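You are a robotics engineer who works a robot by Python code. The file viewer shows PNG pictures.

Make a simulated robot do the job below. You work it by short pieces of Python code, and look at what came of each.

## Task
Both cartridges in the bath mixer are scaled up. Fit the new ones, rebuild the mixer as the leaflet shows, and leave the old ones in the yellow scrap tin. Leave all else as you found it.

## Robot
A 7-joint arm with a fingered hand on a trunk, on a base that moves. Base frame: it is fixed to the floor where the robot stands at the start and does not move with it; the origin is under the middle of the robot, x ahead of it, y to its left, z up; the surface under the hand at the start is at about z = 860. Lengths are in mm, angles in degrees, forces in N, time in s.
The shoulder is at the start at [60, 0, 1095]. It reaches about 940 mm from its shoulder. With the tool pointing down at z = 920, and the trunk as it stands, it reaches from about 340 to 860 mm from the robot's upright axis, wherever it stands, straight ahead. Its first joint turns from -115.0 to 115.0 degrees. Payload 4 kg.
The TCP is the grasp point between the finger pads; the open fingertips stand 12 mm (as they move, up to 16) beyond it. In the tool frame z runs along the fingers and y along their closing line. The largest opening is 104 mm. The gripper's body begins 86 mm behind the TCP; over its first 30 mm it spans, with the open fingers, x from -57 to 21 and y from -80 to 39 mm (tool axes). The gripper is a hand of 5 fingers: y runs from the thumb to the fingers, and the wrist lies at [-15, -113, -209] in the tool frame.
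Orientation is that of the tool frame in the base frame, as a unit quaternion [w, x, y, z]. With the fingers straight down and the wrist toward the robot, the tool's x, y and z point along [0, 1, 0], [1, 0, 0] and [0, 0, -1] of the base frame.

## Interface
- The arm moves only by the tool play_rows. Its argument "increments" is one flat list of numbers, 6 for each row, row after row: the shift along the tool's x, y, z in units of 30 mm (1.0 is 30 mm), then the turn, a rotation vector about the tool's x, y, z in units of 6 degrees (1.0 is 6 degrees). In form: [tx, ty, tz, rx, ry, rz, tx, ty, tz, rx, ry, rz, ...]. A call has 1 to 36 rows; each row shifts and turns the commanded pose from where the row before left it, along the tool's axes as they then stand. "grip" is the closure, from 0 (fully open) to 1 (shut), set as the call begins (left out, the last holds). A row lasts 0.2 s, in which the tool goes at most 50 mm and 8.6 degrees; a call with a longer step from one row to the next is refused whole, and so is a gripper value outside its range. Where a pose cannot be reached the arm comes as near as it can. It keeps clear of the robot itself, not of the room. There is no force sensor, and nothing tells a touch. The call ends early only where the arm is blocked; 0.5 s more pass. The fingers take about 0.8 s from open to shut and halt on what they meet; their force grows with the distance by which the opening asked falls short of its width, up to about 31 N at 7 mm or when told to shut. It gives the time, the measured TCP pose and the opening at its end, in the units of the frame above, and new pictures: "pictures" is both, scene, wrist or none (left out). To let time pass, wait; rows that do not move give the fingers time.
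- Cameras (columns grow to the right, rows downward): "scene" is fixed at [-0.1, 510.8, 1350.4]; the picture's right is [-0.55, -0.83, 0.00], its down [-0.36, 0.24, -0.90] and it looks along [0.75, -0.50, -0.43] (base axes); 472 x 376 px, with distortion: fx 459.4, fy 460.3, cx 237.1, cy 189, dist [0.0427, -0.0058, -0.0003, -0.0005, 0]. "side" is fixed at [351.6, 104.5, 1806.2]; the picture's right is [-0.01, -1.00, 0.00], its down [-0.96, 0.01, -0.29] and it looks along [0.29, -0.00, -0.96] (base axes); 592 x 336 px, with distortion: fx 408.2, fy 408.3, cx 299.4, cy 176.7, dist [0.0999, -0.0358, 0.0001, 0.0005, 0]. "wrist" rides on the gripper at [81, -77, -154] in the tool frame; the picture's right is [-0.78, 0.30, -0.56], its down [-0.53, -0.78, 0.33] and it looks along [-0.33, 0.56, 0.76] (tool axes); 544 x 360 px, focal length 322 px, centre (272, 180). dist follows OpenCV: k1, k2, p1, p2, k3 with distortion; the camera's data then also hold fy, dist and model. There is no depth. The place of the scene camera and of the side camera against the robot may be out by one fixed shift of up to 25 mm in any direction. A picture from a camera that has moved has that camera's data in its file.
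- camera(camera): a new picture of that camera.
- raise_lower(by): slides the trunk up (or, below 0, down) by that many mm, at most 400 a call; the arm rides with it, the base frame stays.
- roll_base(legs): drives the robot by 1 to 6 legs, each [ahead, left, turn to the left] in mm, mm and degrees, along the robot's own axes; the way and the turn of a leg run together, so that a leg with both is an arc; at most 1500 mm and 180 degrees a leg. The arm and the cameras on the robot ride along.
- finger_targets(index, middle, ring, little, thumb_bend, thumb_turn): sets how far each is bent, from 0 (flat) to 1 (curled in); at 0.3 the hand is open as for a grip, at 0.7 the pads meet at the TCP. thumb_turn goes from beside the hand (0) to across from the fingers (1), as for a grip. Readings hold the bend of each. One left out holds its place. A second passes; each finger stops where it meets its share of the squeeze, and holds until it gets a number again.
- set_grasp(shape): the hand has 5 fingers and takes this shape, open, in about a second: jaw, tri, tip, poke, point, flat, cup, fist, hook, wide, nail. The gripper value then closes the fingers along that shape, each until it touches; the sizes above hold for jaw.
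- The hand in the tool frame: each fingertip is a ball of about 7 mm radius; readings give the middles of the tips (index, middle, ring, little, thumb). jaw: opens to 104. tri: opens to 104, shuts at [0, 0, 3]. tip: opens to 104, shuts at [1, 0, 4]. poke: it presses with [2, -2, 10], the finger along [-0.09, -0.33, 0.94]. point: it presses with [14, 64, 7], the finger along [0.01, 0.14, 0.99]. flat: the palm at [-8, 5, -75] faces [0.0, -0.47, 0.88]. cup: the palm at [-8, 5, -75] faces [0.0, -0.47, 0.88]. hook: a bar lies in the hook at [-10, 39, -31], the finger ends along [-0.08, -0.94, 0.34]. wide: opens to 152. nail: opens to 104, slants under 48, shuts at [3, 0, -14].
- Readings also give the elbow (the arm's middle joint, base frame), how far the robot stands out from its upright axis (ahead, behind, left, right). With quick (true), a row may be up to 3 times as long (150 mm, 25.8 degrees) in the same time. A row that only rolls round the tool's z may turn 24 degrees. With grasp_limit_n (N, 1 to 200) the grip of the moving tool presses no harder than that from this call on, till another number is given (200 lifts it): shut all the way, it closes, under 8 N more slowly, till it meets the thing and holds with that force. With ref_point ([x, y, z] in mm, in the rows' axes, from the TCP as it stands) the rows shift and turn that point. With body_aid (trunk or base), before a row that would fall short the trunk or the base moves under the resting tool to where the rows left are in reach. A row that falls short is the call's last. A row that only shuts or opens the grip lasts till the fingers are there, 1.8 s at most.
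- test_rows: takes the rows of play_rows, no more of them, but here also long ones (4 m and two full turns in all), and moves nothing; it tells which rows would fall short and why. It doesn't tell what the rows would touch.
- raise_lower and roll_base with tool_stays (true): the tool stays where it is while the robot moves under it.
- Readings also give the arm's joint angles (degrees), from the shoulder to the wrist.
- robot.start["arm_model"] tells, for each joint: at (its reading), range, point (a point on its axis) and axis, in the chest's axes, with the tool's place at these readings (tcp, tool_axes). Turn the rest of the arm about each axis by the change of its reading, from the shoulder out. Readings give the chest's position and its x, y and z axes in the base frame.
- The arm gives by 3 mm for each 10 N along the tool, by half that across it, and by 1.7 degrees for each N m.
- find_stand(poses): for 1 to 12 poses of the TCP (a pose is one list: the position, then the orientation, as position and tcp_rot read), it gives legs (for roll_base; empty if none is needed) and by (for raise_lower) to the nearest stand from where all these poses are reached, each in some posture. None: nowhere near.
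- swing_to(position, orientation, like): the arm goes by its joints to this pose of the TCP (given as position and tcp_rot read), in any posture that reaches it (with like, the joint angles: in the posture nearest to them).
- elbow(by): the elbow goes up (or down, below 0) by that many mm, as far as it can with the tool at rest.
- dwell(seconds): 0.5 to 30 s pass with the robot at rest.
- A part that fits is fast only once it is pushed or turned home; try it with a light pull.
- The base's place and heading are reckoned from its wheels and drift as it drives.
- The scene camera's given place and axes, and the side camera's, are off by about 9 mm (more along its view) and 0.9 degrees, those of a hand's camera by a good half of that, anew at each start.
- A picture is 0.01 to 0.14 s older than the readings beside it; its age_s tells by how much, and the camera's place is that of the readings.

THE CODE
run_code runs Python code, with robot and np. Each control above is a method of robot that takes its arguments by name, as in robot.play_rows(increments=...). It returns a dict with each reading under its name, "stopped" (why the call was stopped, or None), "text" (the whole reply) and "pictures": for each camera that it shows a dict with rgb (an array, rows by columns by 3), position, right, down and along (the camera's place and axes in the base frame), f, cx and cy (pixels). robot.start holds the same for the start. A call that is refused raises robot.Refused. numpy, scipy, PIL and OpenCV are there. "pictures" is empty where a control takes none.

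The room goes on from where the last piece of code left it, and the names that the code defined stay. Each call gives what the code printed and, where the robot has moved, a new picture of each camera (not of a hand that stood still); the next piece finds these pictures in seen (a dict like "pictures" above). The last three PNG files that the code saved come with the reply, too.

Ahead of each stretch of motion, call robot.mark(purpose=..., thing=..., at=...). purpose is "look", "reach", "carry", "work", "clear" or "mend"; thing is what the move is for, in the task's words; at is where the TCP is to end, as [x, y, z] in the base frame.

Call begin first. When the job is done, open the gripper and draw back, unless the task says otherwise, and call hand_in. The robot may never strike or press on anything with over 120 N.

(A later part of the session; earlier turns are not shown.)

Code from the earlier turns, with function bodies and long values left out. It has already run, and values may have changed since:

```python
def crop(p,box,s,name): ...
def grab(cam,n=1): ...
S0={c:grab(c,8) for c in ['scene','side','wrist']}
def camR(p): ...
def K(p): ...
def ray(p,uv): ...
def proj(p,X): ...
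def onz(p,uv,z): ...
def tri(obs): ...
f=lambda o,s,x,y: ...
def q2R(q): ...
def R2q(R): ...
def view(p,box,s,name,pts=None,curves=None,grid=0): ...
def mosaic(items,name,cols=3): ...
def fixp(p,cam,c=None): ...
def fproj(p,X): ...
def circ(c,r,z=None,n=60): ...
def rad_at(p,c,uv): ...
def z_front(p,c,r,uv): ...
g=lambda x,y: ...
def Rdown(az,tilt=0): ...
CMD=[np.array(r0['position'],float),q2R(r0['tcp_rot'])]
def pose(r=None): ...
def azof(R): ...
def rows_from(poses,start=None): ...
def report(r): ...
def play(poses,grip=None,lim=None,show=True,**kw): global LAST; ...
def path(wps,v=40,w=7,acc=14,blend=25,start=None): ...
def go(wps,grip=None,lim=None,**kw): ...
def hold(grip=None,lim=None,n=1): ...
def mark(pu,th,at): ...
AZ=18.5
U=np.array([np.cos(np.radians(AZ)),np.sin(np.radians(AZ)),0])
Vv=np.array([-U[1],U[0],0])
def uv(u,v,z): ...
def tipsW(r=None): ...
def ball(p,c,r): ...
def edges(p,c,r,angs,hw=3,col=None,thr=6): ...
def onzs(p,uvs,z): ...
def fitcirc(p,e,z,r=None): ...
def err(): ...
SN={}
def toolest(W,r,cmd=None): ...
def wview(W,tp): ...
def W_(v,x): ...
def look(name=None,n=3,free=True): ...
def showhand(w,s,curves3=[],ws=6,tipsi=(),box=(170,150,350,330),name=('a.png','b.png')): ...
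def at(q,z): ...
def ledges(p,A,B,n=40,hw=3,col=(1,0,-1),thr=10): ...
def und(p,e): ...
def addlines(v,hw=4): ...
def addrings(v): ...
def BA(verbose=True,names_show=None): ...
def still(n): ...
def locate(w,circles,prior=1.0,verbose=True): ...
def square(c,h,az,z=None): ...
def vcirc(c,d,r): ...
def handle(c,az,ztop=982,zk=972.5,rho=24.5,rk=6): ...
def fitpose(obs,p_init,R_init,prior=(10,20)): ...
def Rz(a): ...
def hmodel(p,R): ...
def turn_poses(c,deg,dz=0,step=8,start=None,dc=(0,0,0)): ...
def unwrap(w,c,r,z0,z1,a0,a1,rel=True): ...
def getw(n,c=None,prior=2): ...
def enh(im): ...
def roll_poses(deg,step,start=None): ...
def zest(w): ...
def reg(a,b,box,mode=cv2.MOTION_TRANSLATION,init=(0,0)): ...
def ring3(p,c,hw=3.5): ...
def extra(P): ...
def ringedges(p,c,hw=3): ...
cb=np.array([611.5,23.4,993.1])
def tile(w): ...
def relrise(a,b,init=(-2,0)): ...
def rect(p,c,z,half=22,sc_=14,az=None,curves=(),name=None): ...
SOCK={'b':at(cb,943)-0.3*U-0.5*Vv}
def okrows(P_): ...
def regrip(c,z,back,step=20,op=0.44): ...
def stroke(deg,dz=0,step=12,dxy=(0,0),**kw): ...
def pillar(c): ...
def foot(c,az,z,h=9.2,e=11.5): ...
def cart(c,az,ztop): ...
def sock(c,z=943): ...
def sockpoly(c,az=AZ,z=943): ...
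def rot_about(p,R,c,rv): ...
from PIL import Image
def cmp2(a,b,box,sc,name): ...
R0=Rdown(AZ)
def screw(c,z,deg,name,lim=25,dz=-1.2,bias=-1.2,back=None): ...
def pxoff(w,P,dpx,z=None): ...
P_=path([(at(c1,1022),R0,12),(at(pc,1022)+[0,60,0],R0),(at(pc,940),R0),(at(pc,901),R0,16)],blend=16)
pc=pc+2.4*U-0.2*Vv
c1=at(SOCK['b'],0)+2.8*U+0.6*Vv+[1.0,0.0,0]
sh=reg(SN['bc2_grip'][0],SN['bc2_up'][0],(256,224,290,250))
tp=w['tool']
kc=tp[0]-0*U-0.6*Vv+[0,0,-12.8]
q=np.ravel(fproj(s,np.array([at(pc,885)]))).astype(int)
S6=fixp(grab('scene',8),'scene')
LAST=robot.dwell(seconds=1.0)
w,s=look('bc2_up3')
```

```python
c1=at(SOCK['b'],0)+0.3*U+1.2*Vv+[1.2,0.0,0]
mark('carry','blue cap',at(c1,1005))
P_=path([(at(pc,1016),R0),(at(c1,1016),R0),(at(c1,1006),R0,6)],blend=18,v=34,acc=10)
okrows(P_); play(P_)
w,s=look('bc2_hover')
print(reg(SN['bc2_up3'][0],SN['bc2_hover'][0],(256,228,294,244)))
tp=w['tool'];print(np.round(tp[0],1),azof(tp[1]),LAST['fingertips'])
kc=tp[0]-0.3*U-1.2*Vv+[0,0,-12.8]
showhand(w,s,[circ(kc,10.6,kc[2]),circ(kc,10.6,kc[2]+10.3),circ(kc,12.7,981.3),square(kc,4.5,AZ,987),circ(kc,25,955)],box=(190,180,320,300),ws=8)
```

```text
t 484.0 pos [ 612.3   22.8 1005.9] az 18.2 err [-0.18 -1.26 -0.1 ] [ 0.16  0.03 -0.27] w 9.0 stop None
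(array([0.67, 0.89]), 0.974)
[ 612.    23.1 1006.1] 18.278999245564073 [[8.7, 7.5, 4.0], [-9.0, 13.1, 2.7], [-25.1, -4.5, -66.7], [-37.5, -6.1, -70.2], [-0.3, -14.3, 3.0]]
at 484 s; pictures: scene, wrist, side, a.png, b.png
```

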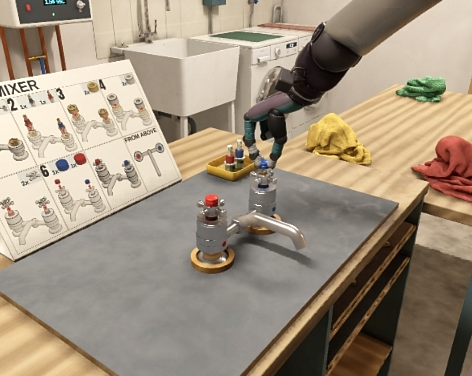

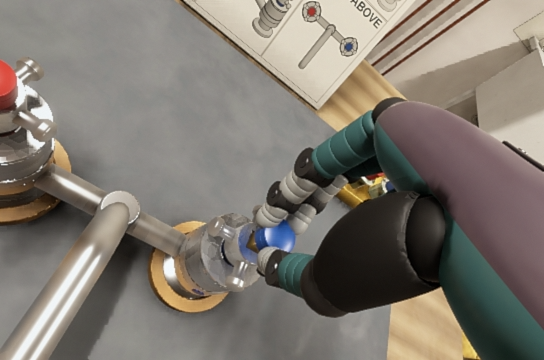

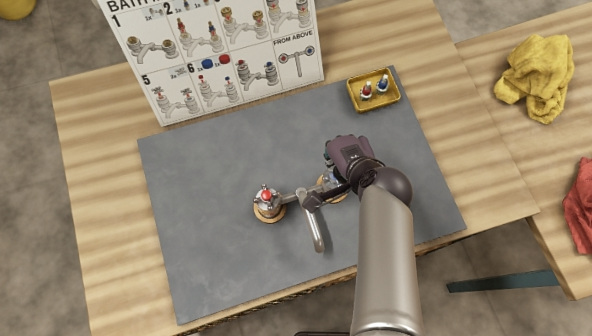

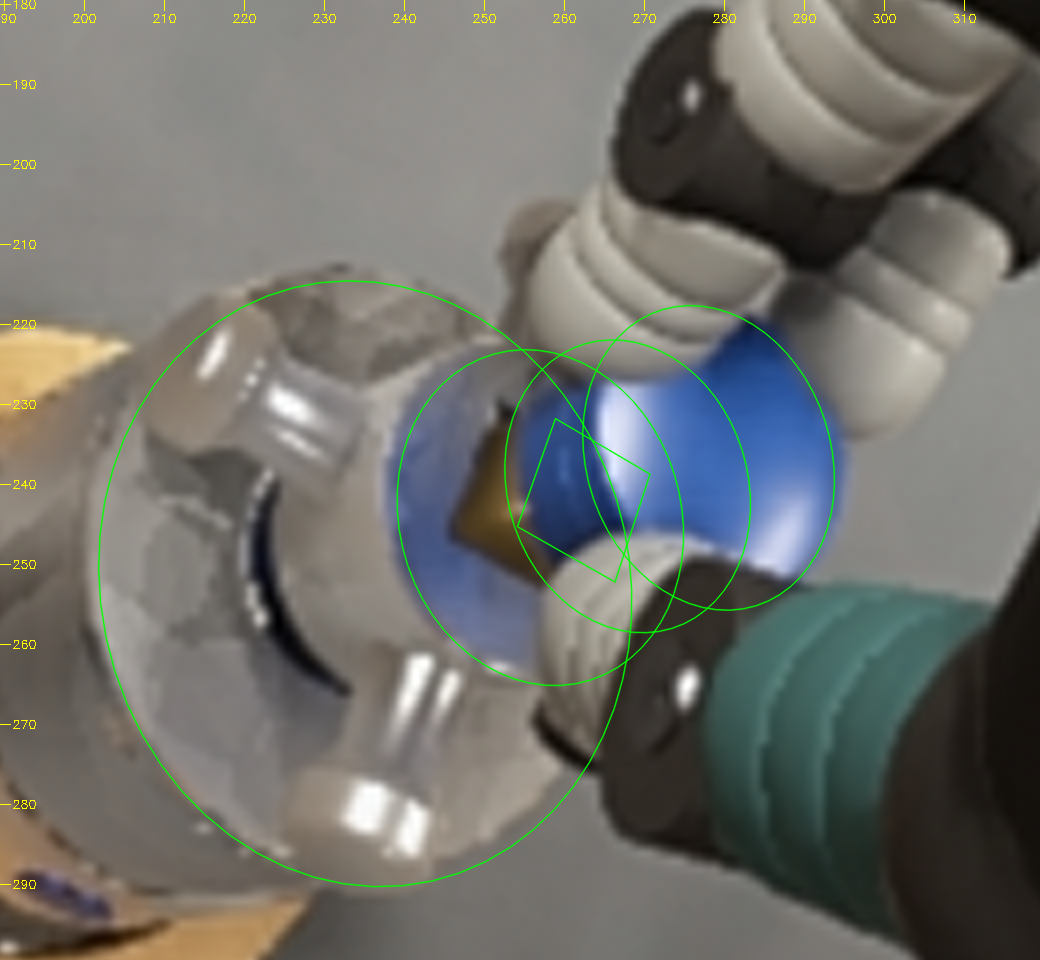

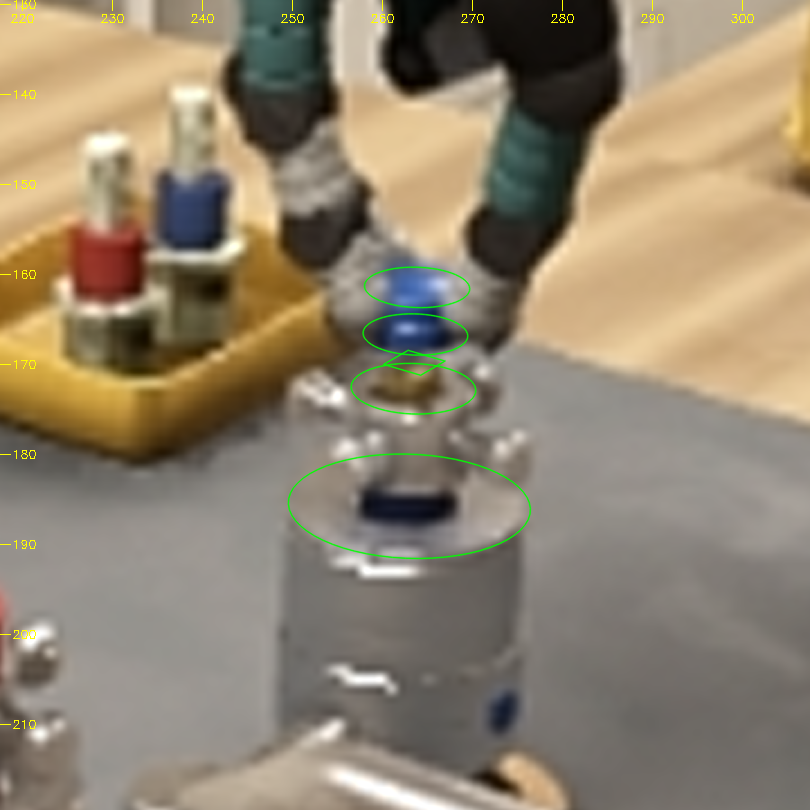

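```python
off=pxoff(w,kc+[0,0,5],(1.6,0.3)); po=pxoff(w,at(kc,981),(-0.9,-0.8)); d=po-off; print(off,po,d)
c1=CMD[0]+d*0.9
mark('work','blue cap',at(c1,994))
go([(at(c1,1003),None,2),(at(c1,995),None,2)],blend=1)
w,s=look('bc2_in1',free=False)
tp=w['tool'];print(np.round(tp[0],1),LAST['fingertips'])
print(reg(SN['bc2_hover'][0],SN['bc2_in1'][0],(258,228,294,244)))
kc=tp[0]-0.3*U-1.2*Vv+[0,0,-12.8]+off
showhand(w,s,[circ(kc,10.6,kc[2]),circ(kc,10.6,kc[2]+10.3),circ(kc,12.7,981.3),circ(kc,25,955)],box=(190,180,320,300),ws=8)
```

```text
[ 0.66 -0.87  0.  ] [-0.08  0.76  0.  ] [-0.74  1.64  0.  ]
t 485.7 pos [610.2  25.2 994.6] az 18.2 err [-1.61 -0.34 -0.4 ] [ 0.09 -0.07 -0.27] w 7.6 stop None
[610.4  25.8 994.7] [[8.7, 7.5, 4.0], [-9.3, 12.9, 3.8], [-25.1, -4.5, -66.7], [-37.5, -6.1, -70.2], [-0.3, -14.3, 3.0]]
(array([-0.14, -0.22]), 0.98)
at 486 s; pictures: scene, wrist, side, a.png, b.png
```

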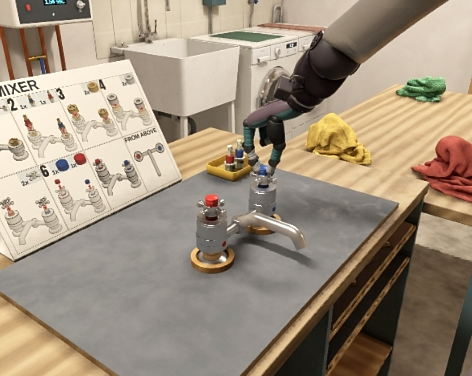

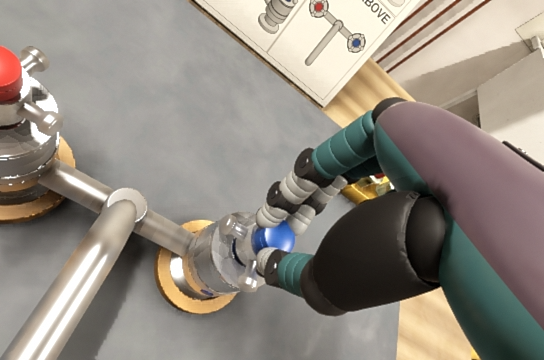

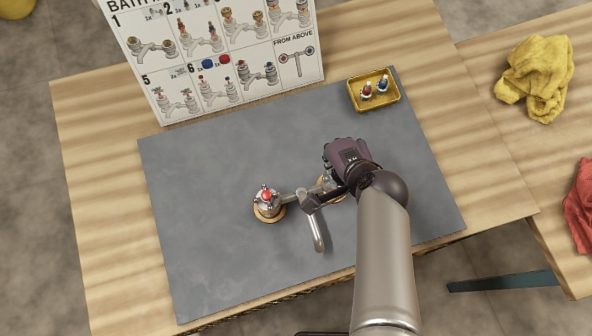

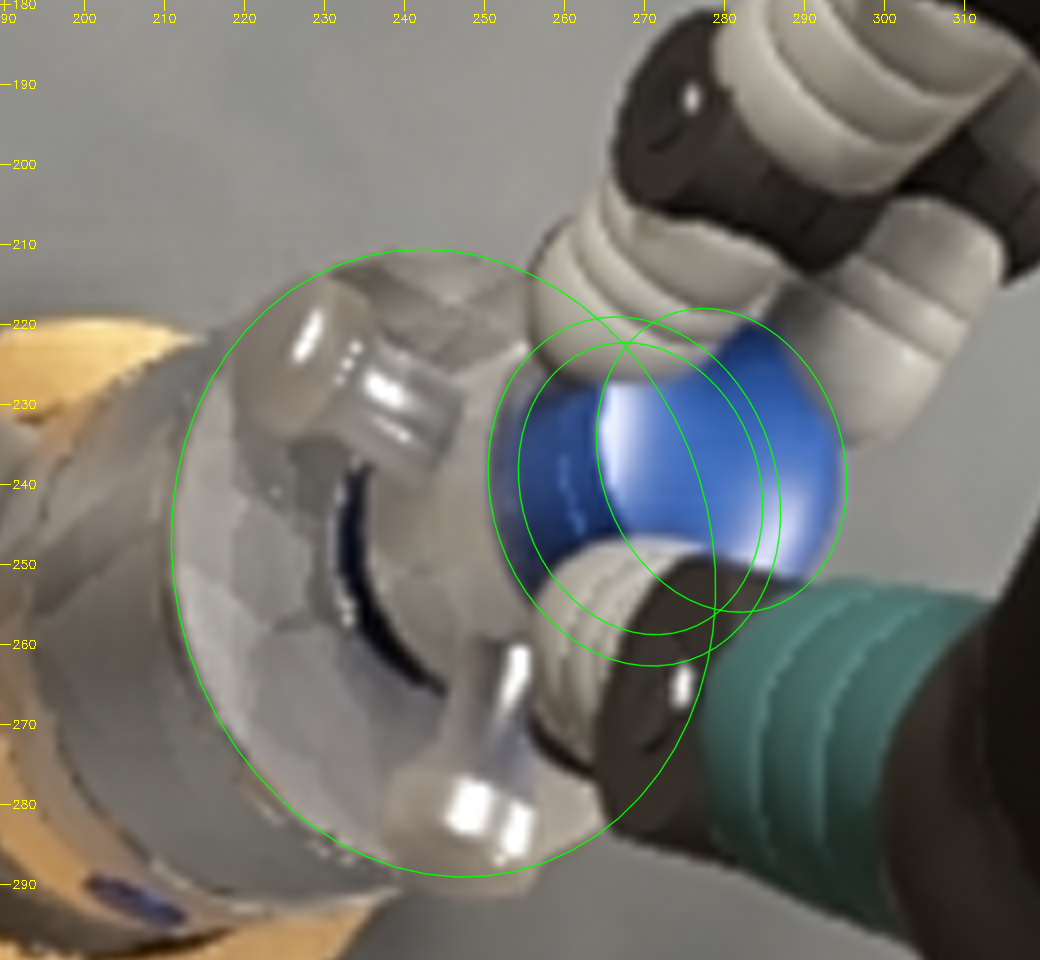

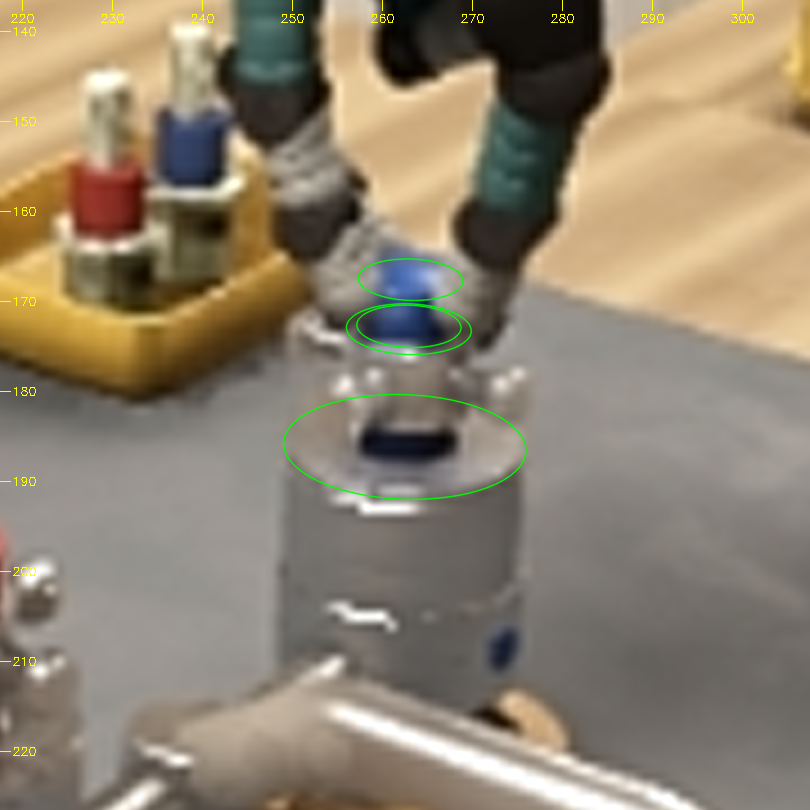

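```python
mark('work','blue cap',at(c1,993.5))
play([(at(c1,z),R0) for z in (993.5,992,990.5,990)])
w,s=look('bc2_in2',free=False)
tp=w['tool'];print(np.round(tp[0],1),LAST['fingertips'])
print('cap',reg(SN['bc2_in1'][0],SN['bc2_in2'][0],(258,228,294,244)),'handle',reg(SN['bc2_in1'][0],SN['bc2_in2'][0],(218,212,248,242)))
Image.fromarray(np.hstack([view(SN[k][0],(200,190,320,300),4,None,grid=10) for k in ('bcap_grip','bc2_in1','bc2_in2')])).save('c.png')
mark('clear','blue cap',at(c1,1100))
play([(at(c1,992.5),R0),(at(c1,994),R0),(at(c1,994.5),R0)],grip=0.6)
w,s=look('bc2_rel',free=False)
cmp2(SN['rc2_rel'][0],w,(200,190,320,300),5,'a.png')
q=np.ravel(fproj(s,np.array([at(cb,970)]))).astype(int)
cmp2(S0['scene'] if 'scene' in S0 else S0,s,(q[0]-25,q[1]-25,q[0]+25,q[1]+30),12,'b.png')
```

```text
t 486.9 pos [612.   24.9 993.6] az 18.1 err [ 0.19 -0.64  3.6 ] [ 0.09 -0.07 -0.36] w 8.5 stop None
[610.9  25.2 993.7] [[8.7, 7.5, 4.0], [-8.4, 12.3, 3.4], [-25.1, -4.5, -66.7], [-37.5, -6.1, -70.2], [-0.3, -14.3, 3.0]]
cap (array([ 0.73, -0.56]), 0.996) handle (array([ 0.6 , -0.66]), 0.978)
t 488.6 pos [612.   25.1 994.1] az 18.2 err [ 0.19 -0.44 -0.4 ] [ 0.07  0.09 -0.27] w 42.0 stop None
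at 489 s; pictures: scene, wrist, side, c.png, a.png, b.png
```

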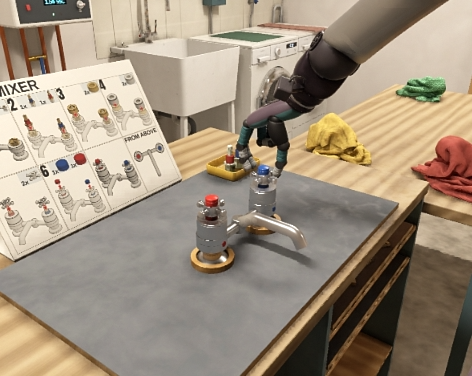

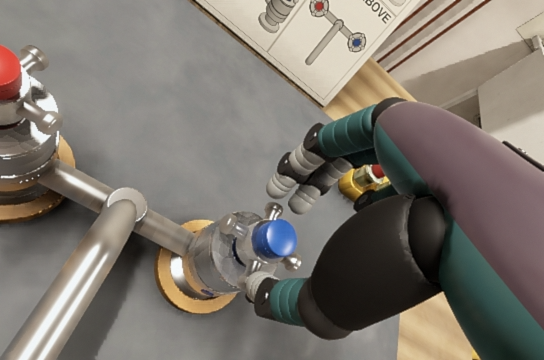

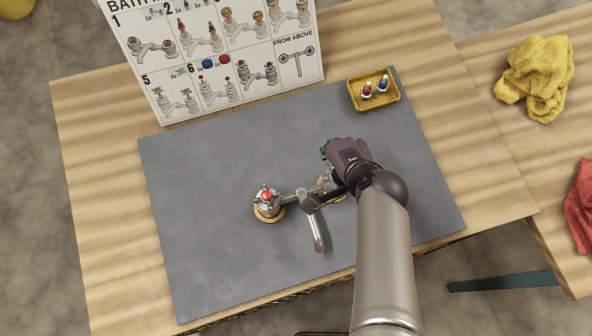

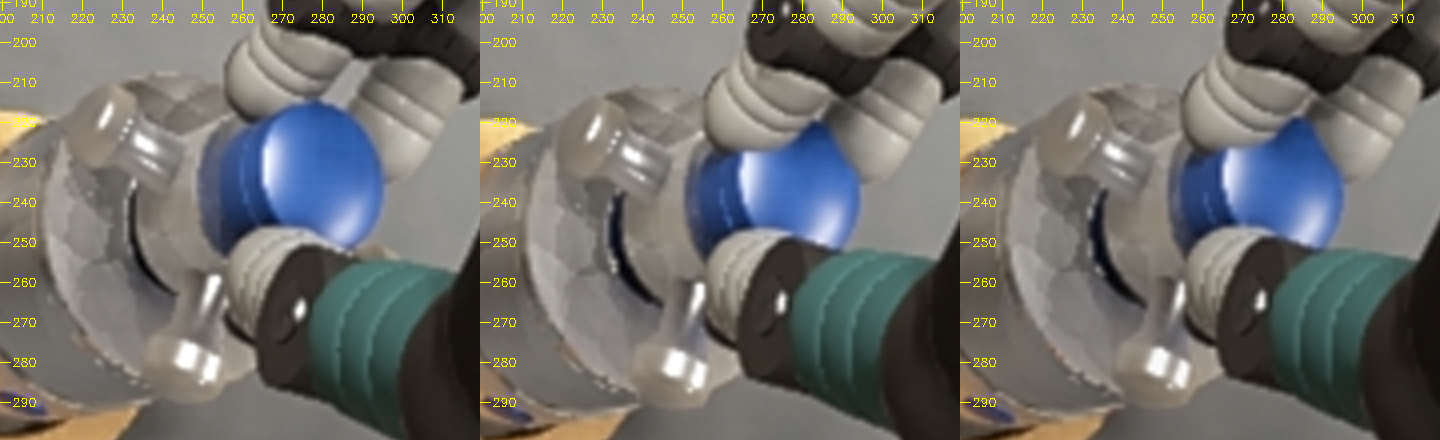

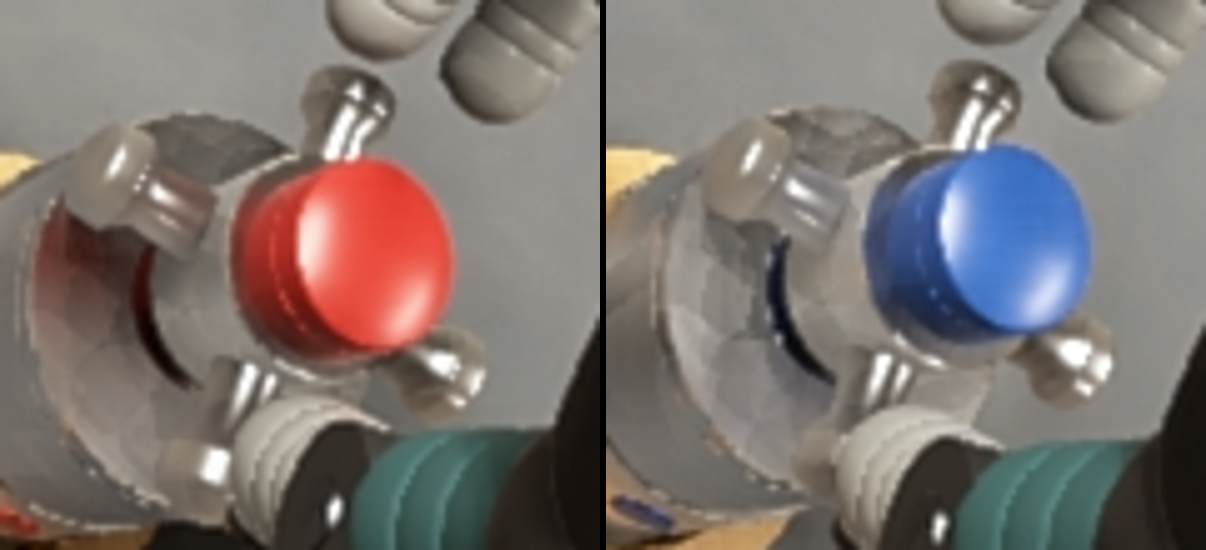

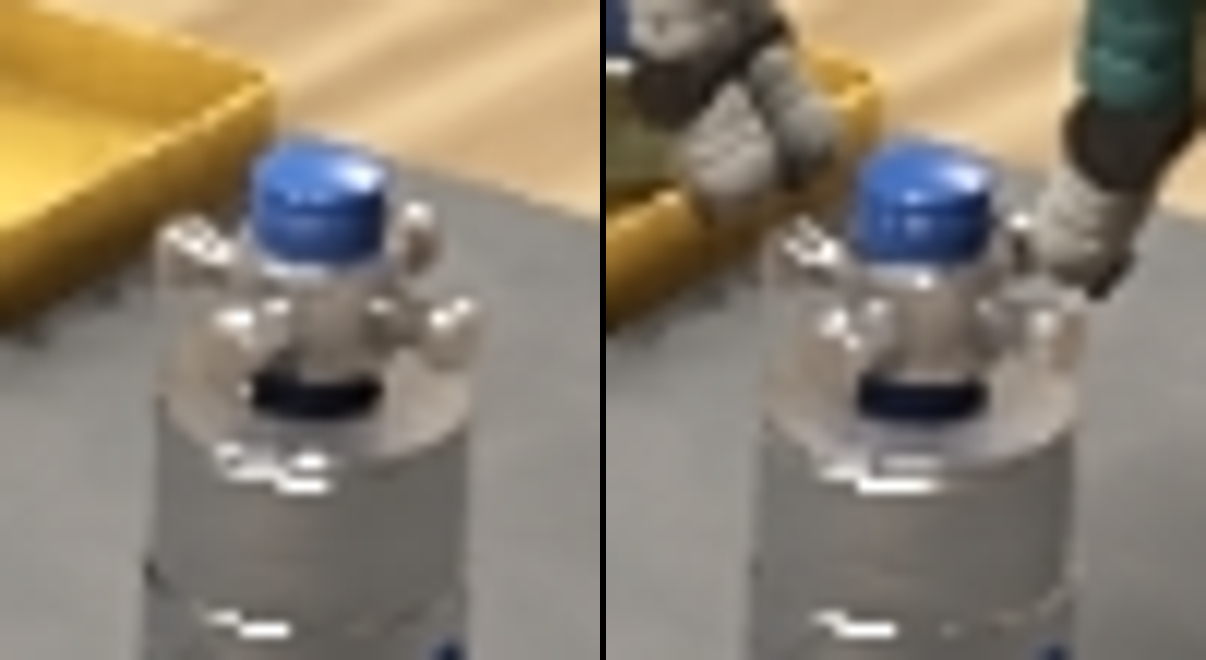

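```python
pe=np.array([470,-70,1110.])
mark('clear','bath mixer',pe)
P_=path([(at(c1,1050),R0,20),(pe,R0)],blend=22)
okrows(P_); play(P_,grip=0.0)
w,s=look('end')
print(type(S0), list(S0.keys()) if isinstance(S0,dict) else None)
A0=S0['scene'] if 'scene' in S0 else S0
Sa=grab('scene',6); Sd=grab('side',6)
cmp2(A0,Sa,(140,120,400,350),3,'a.png')
st=robot.start['pictures']
print(st.keys())
if 'side' in st or 'side' in S0:
    cmp2(S0['side'] if 'side' in S0 else st['side'],Sd,(130,50,480,330),2,'b.png')
Image.fromarray(np.hstack([view(Sa,(0,55,190,265),4,None),view(Sd,(325,45,425,150),8,None)])).save('c.png')
```

```text
t 491.1 pos [ 468.3  -70.5 1108.2] az 18.2 err [-1.7 -0.5 -1.8] [ 0.07  0.09 -0.27] w 95.9 stop None
<class 'dict'> ['scene', 'side', 'wrist']
dict_keys(['scene', 'wrist', 'side'])
at 494 s; pictures: scene, wrist, side, a.png, b.png, c.png
```

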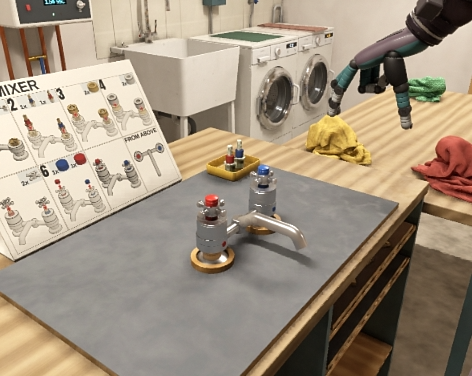

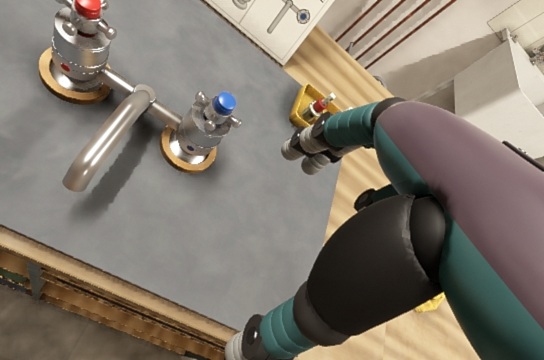

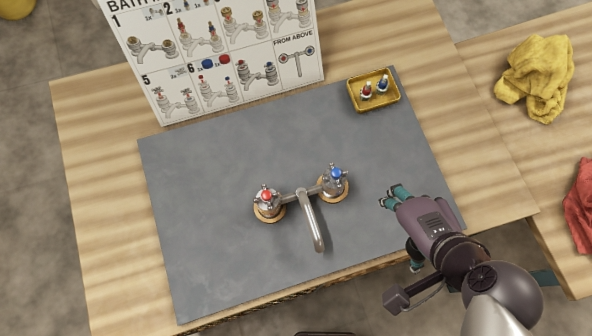

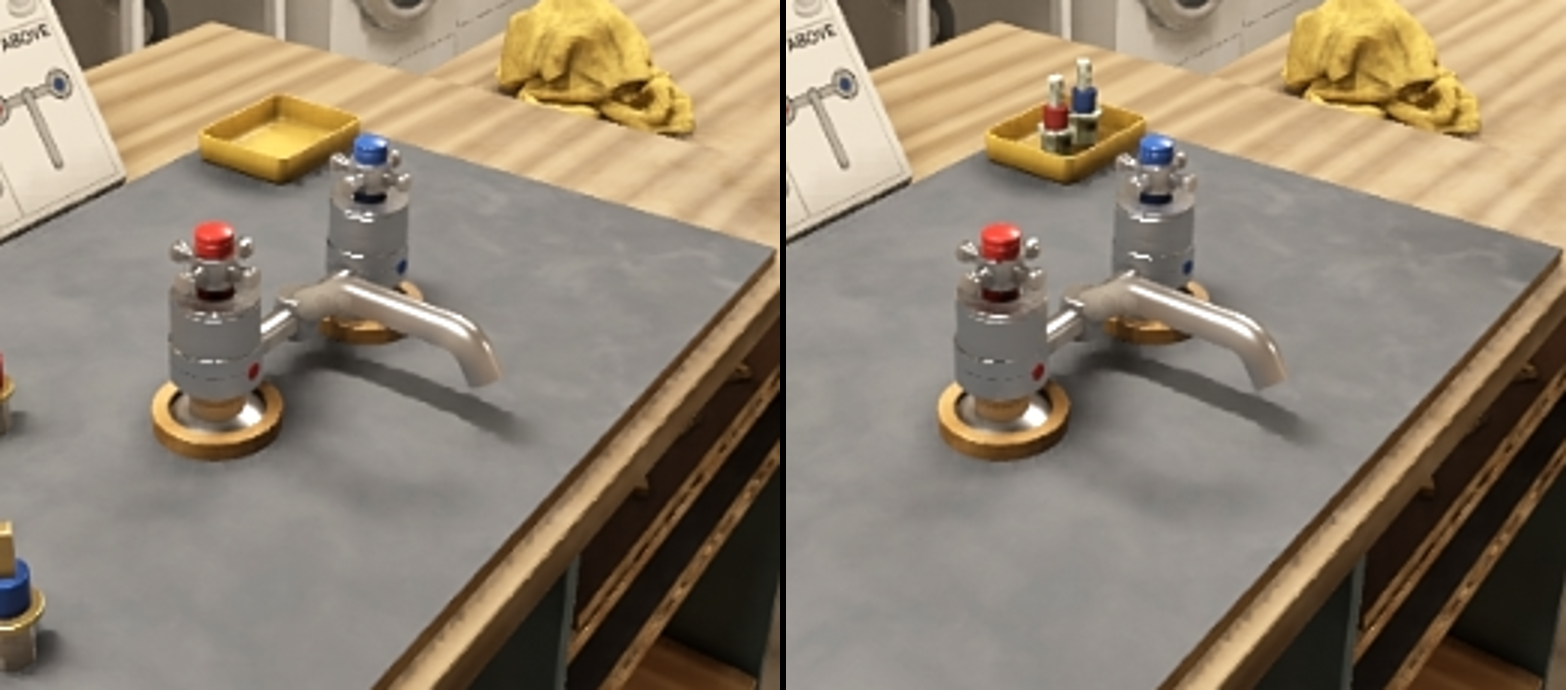

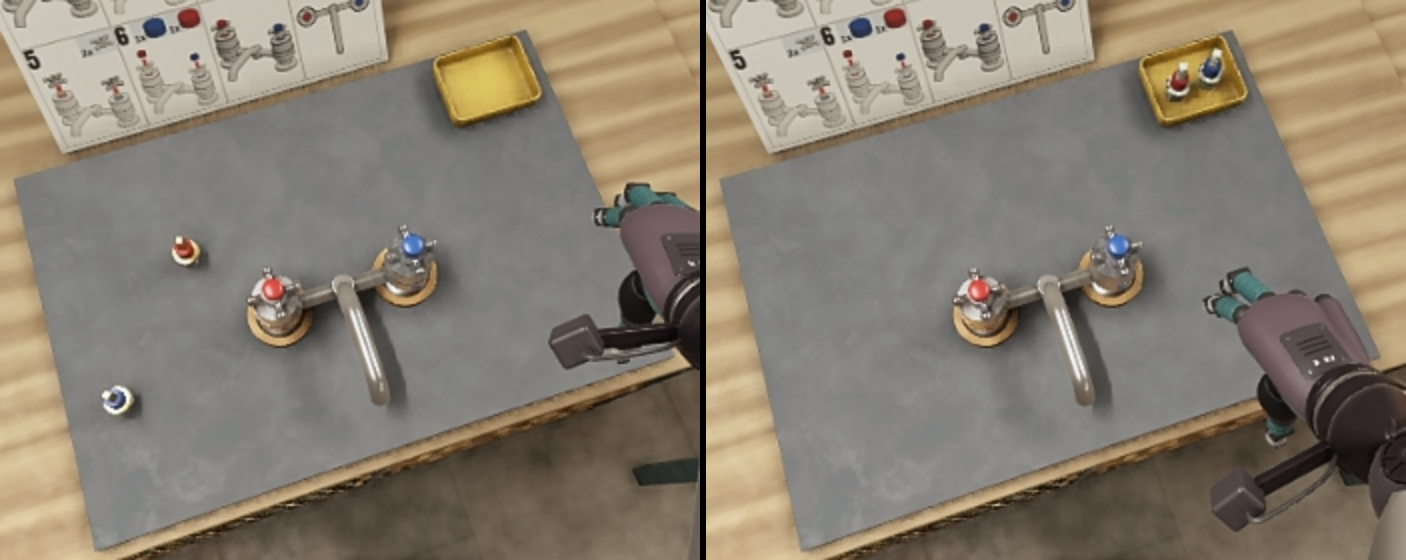

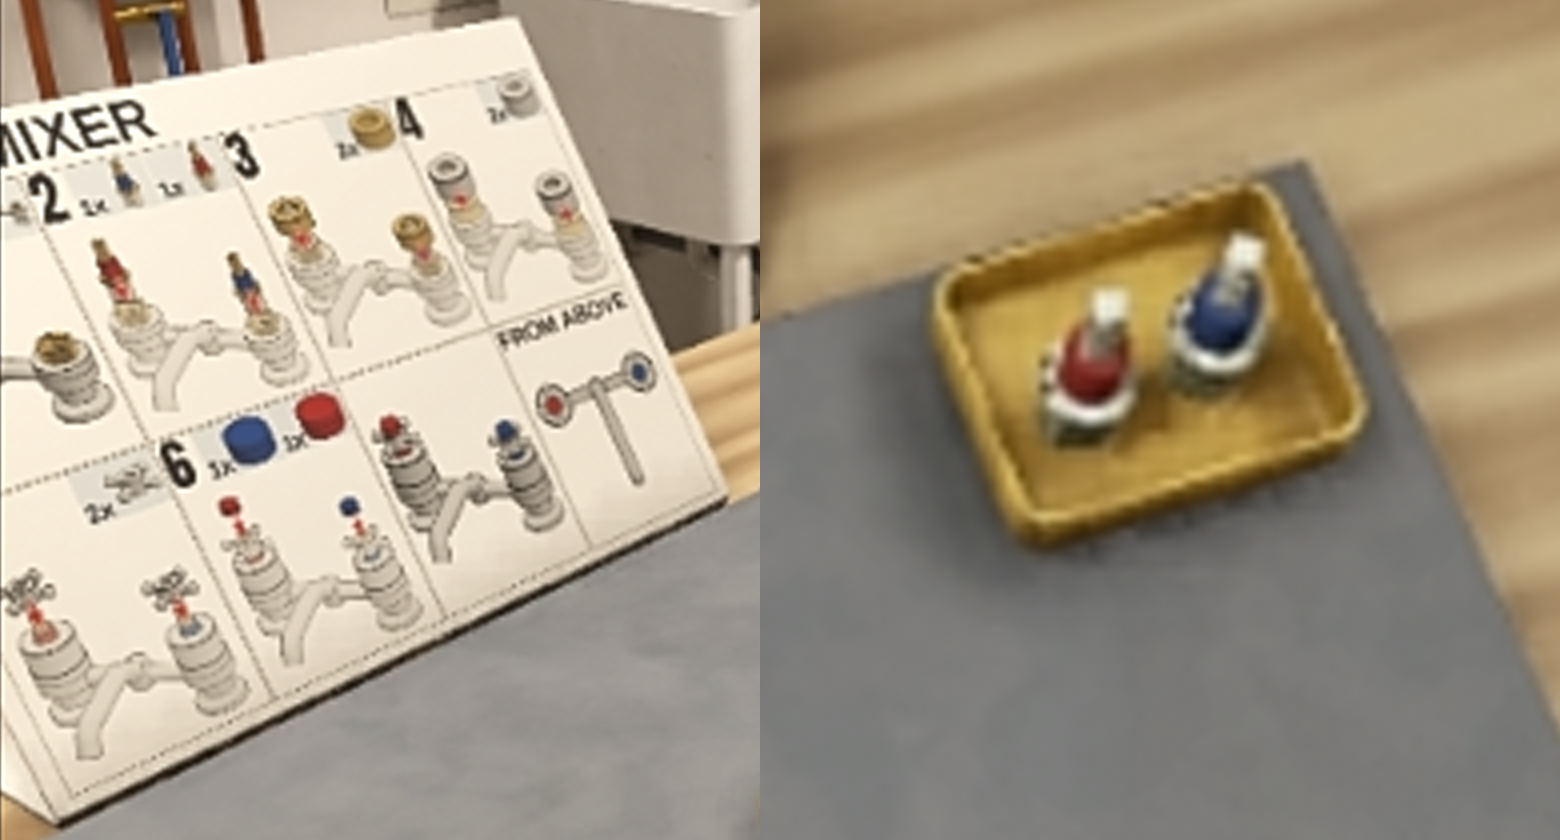

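Request:
hand_in()

```text
Handed in.
```

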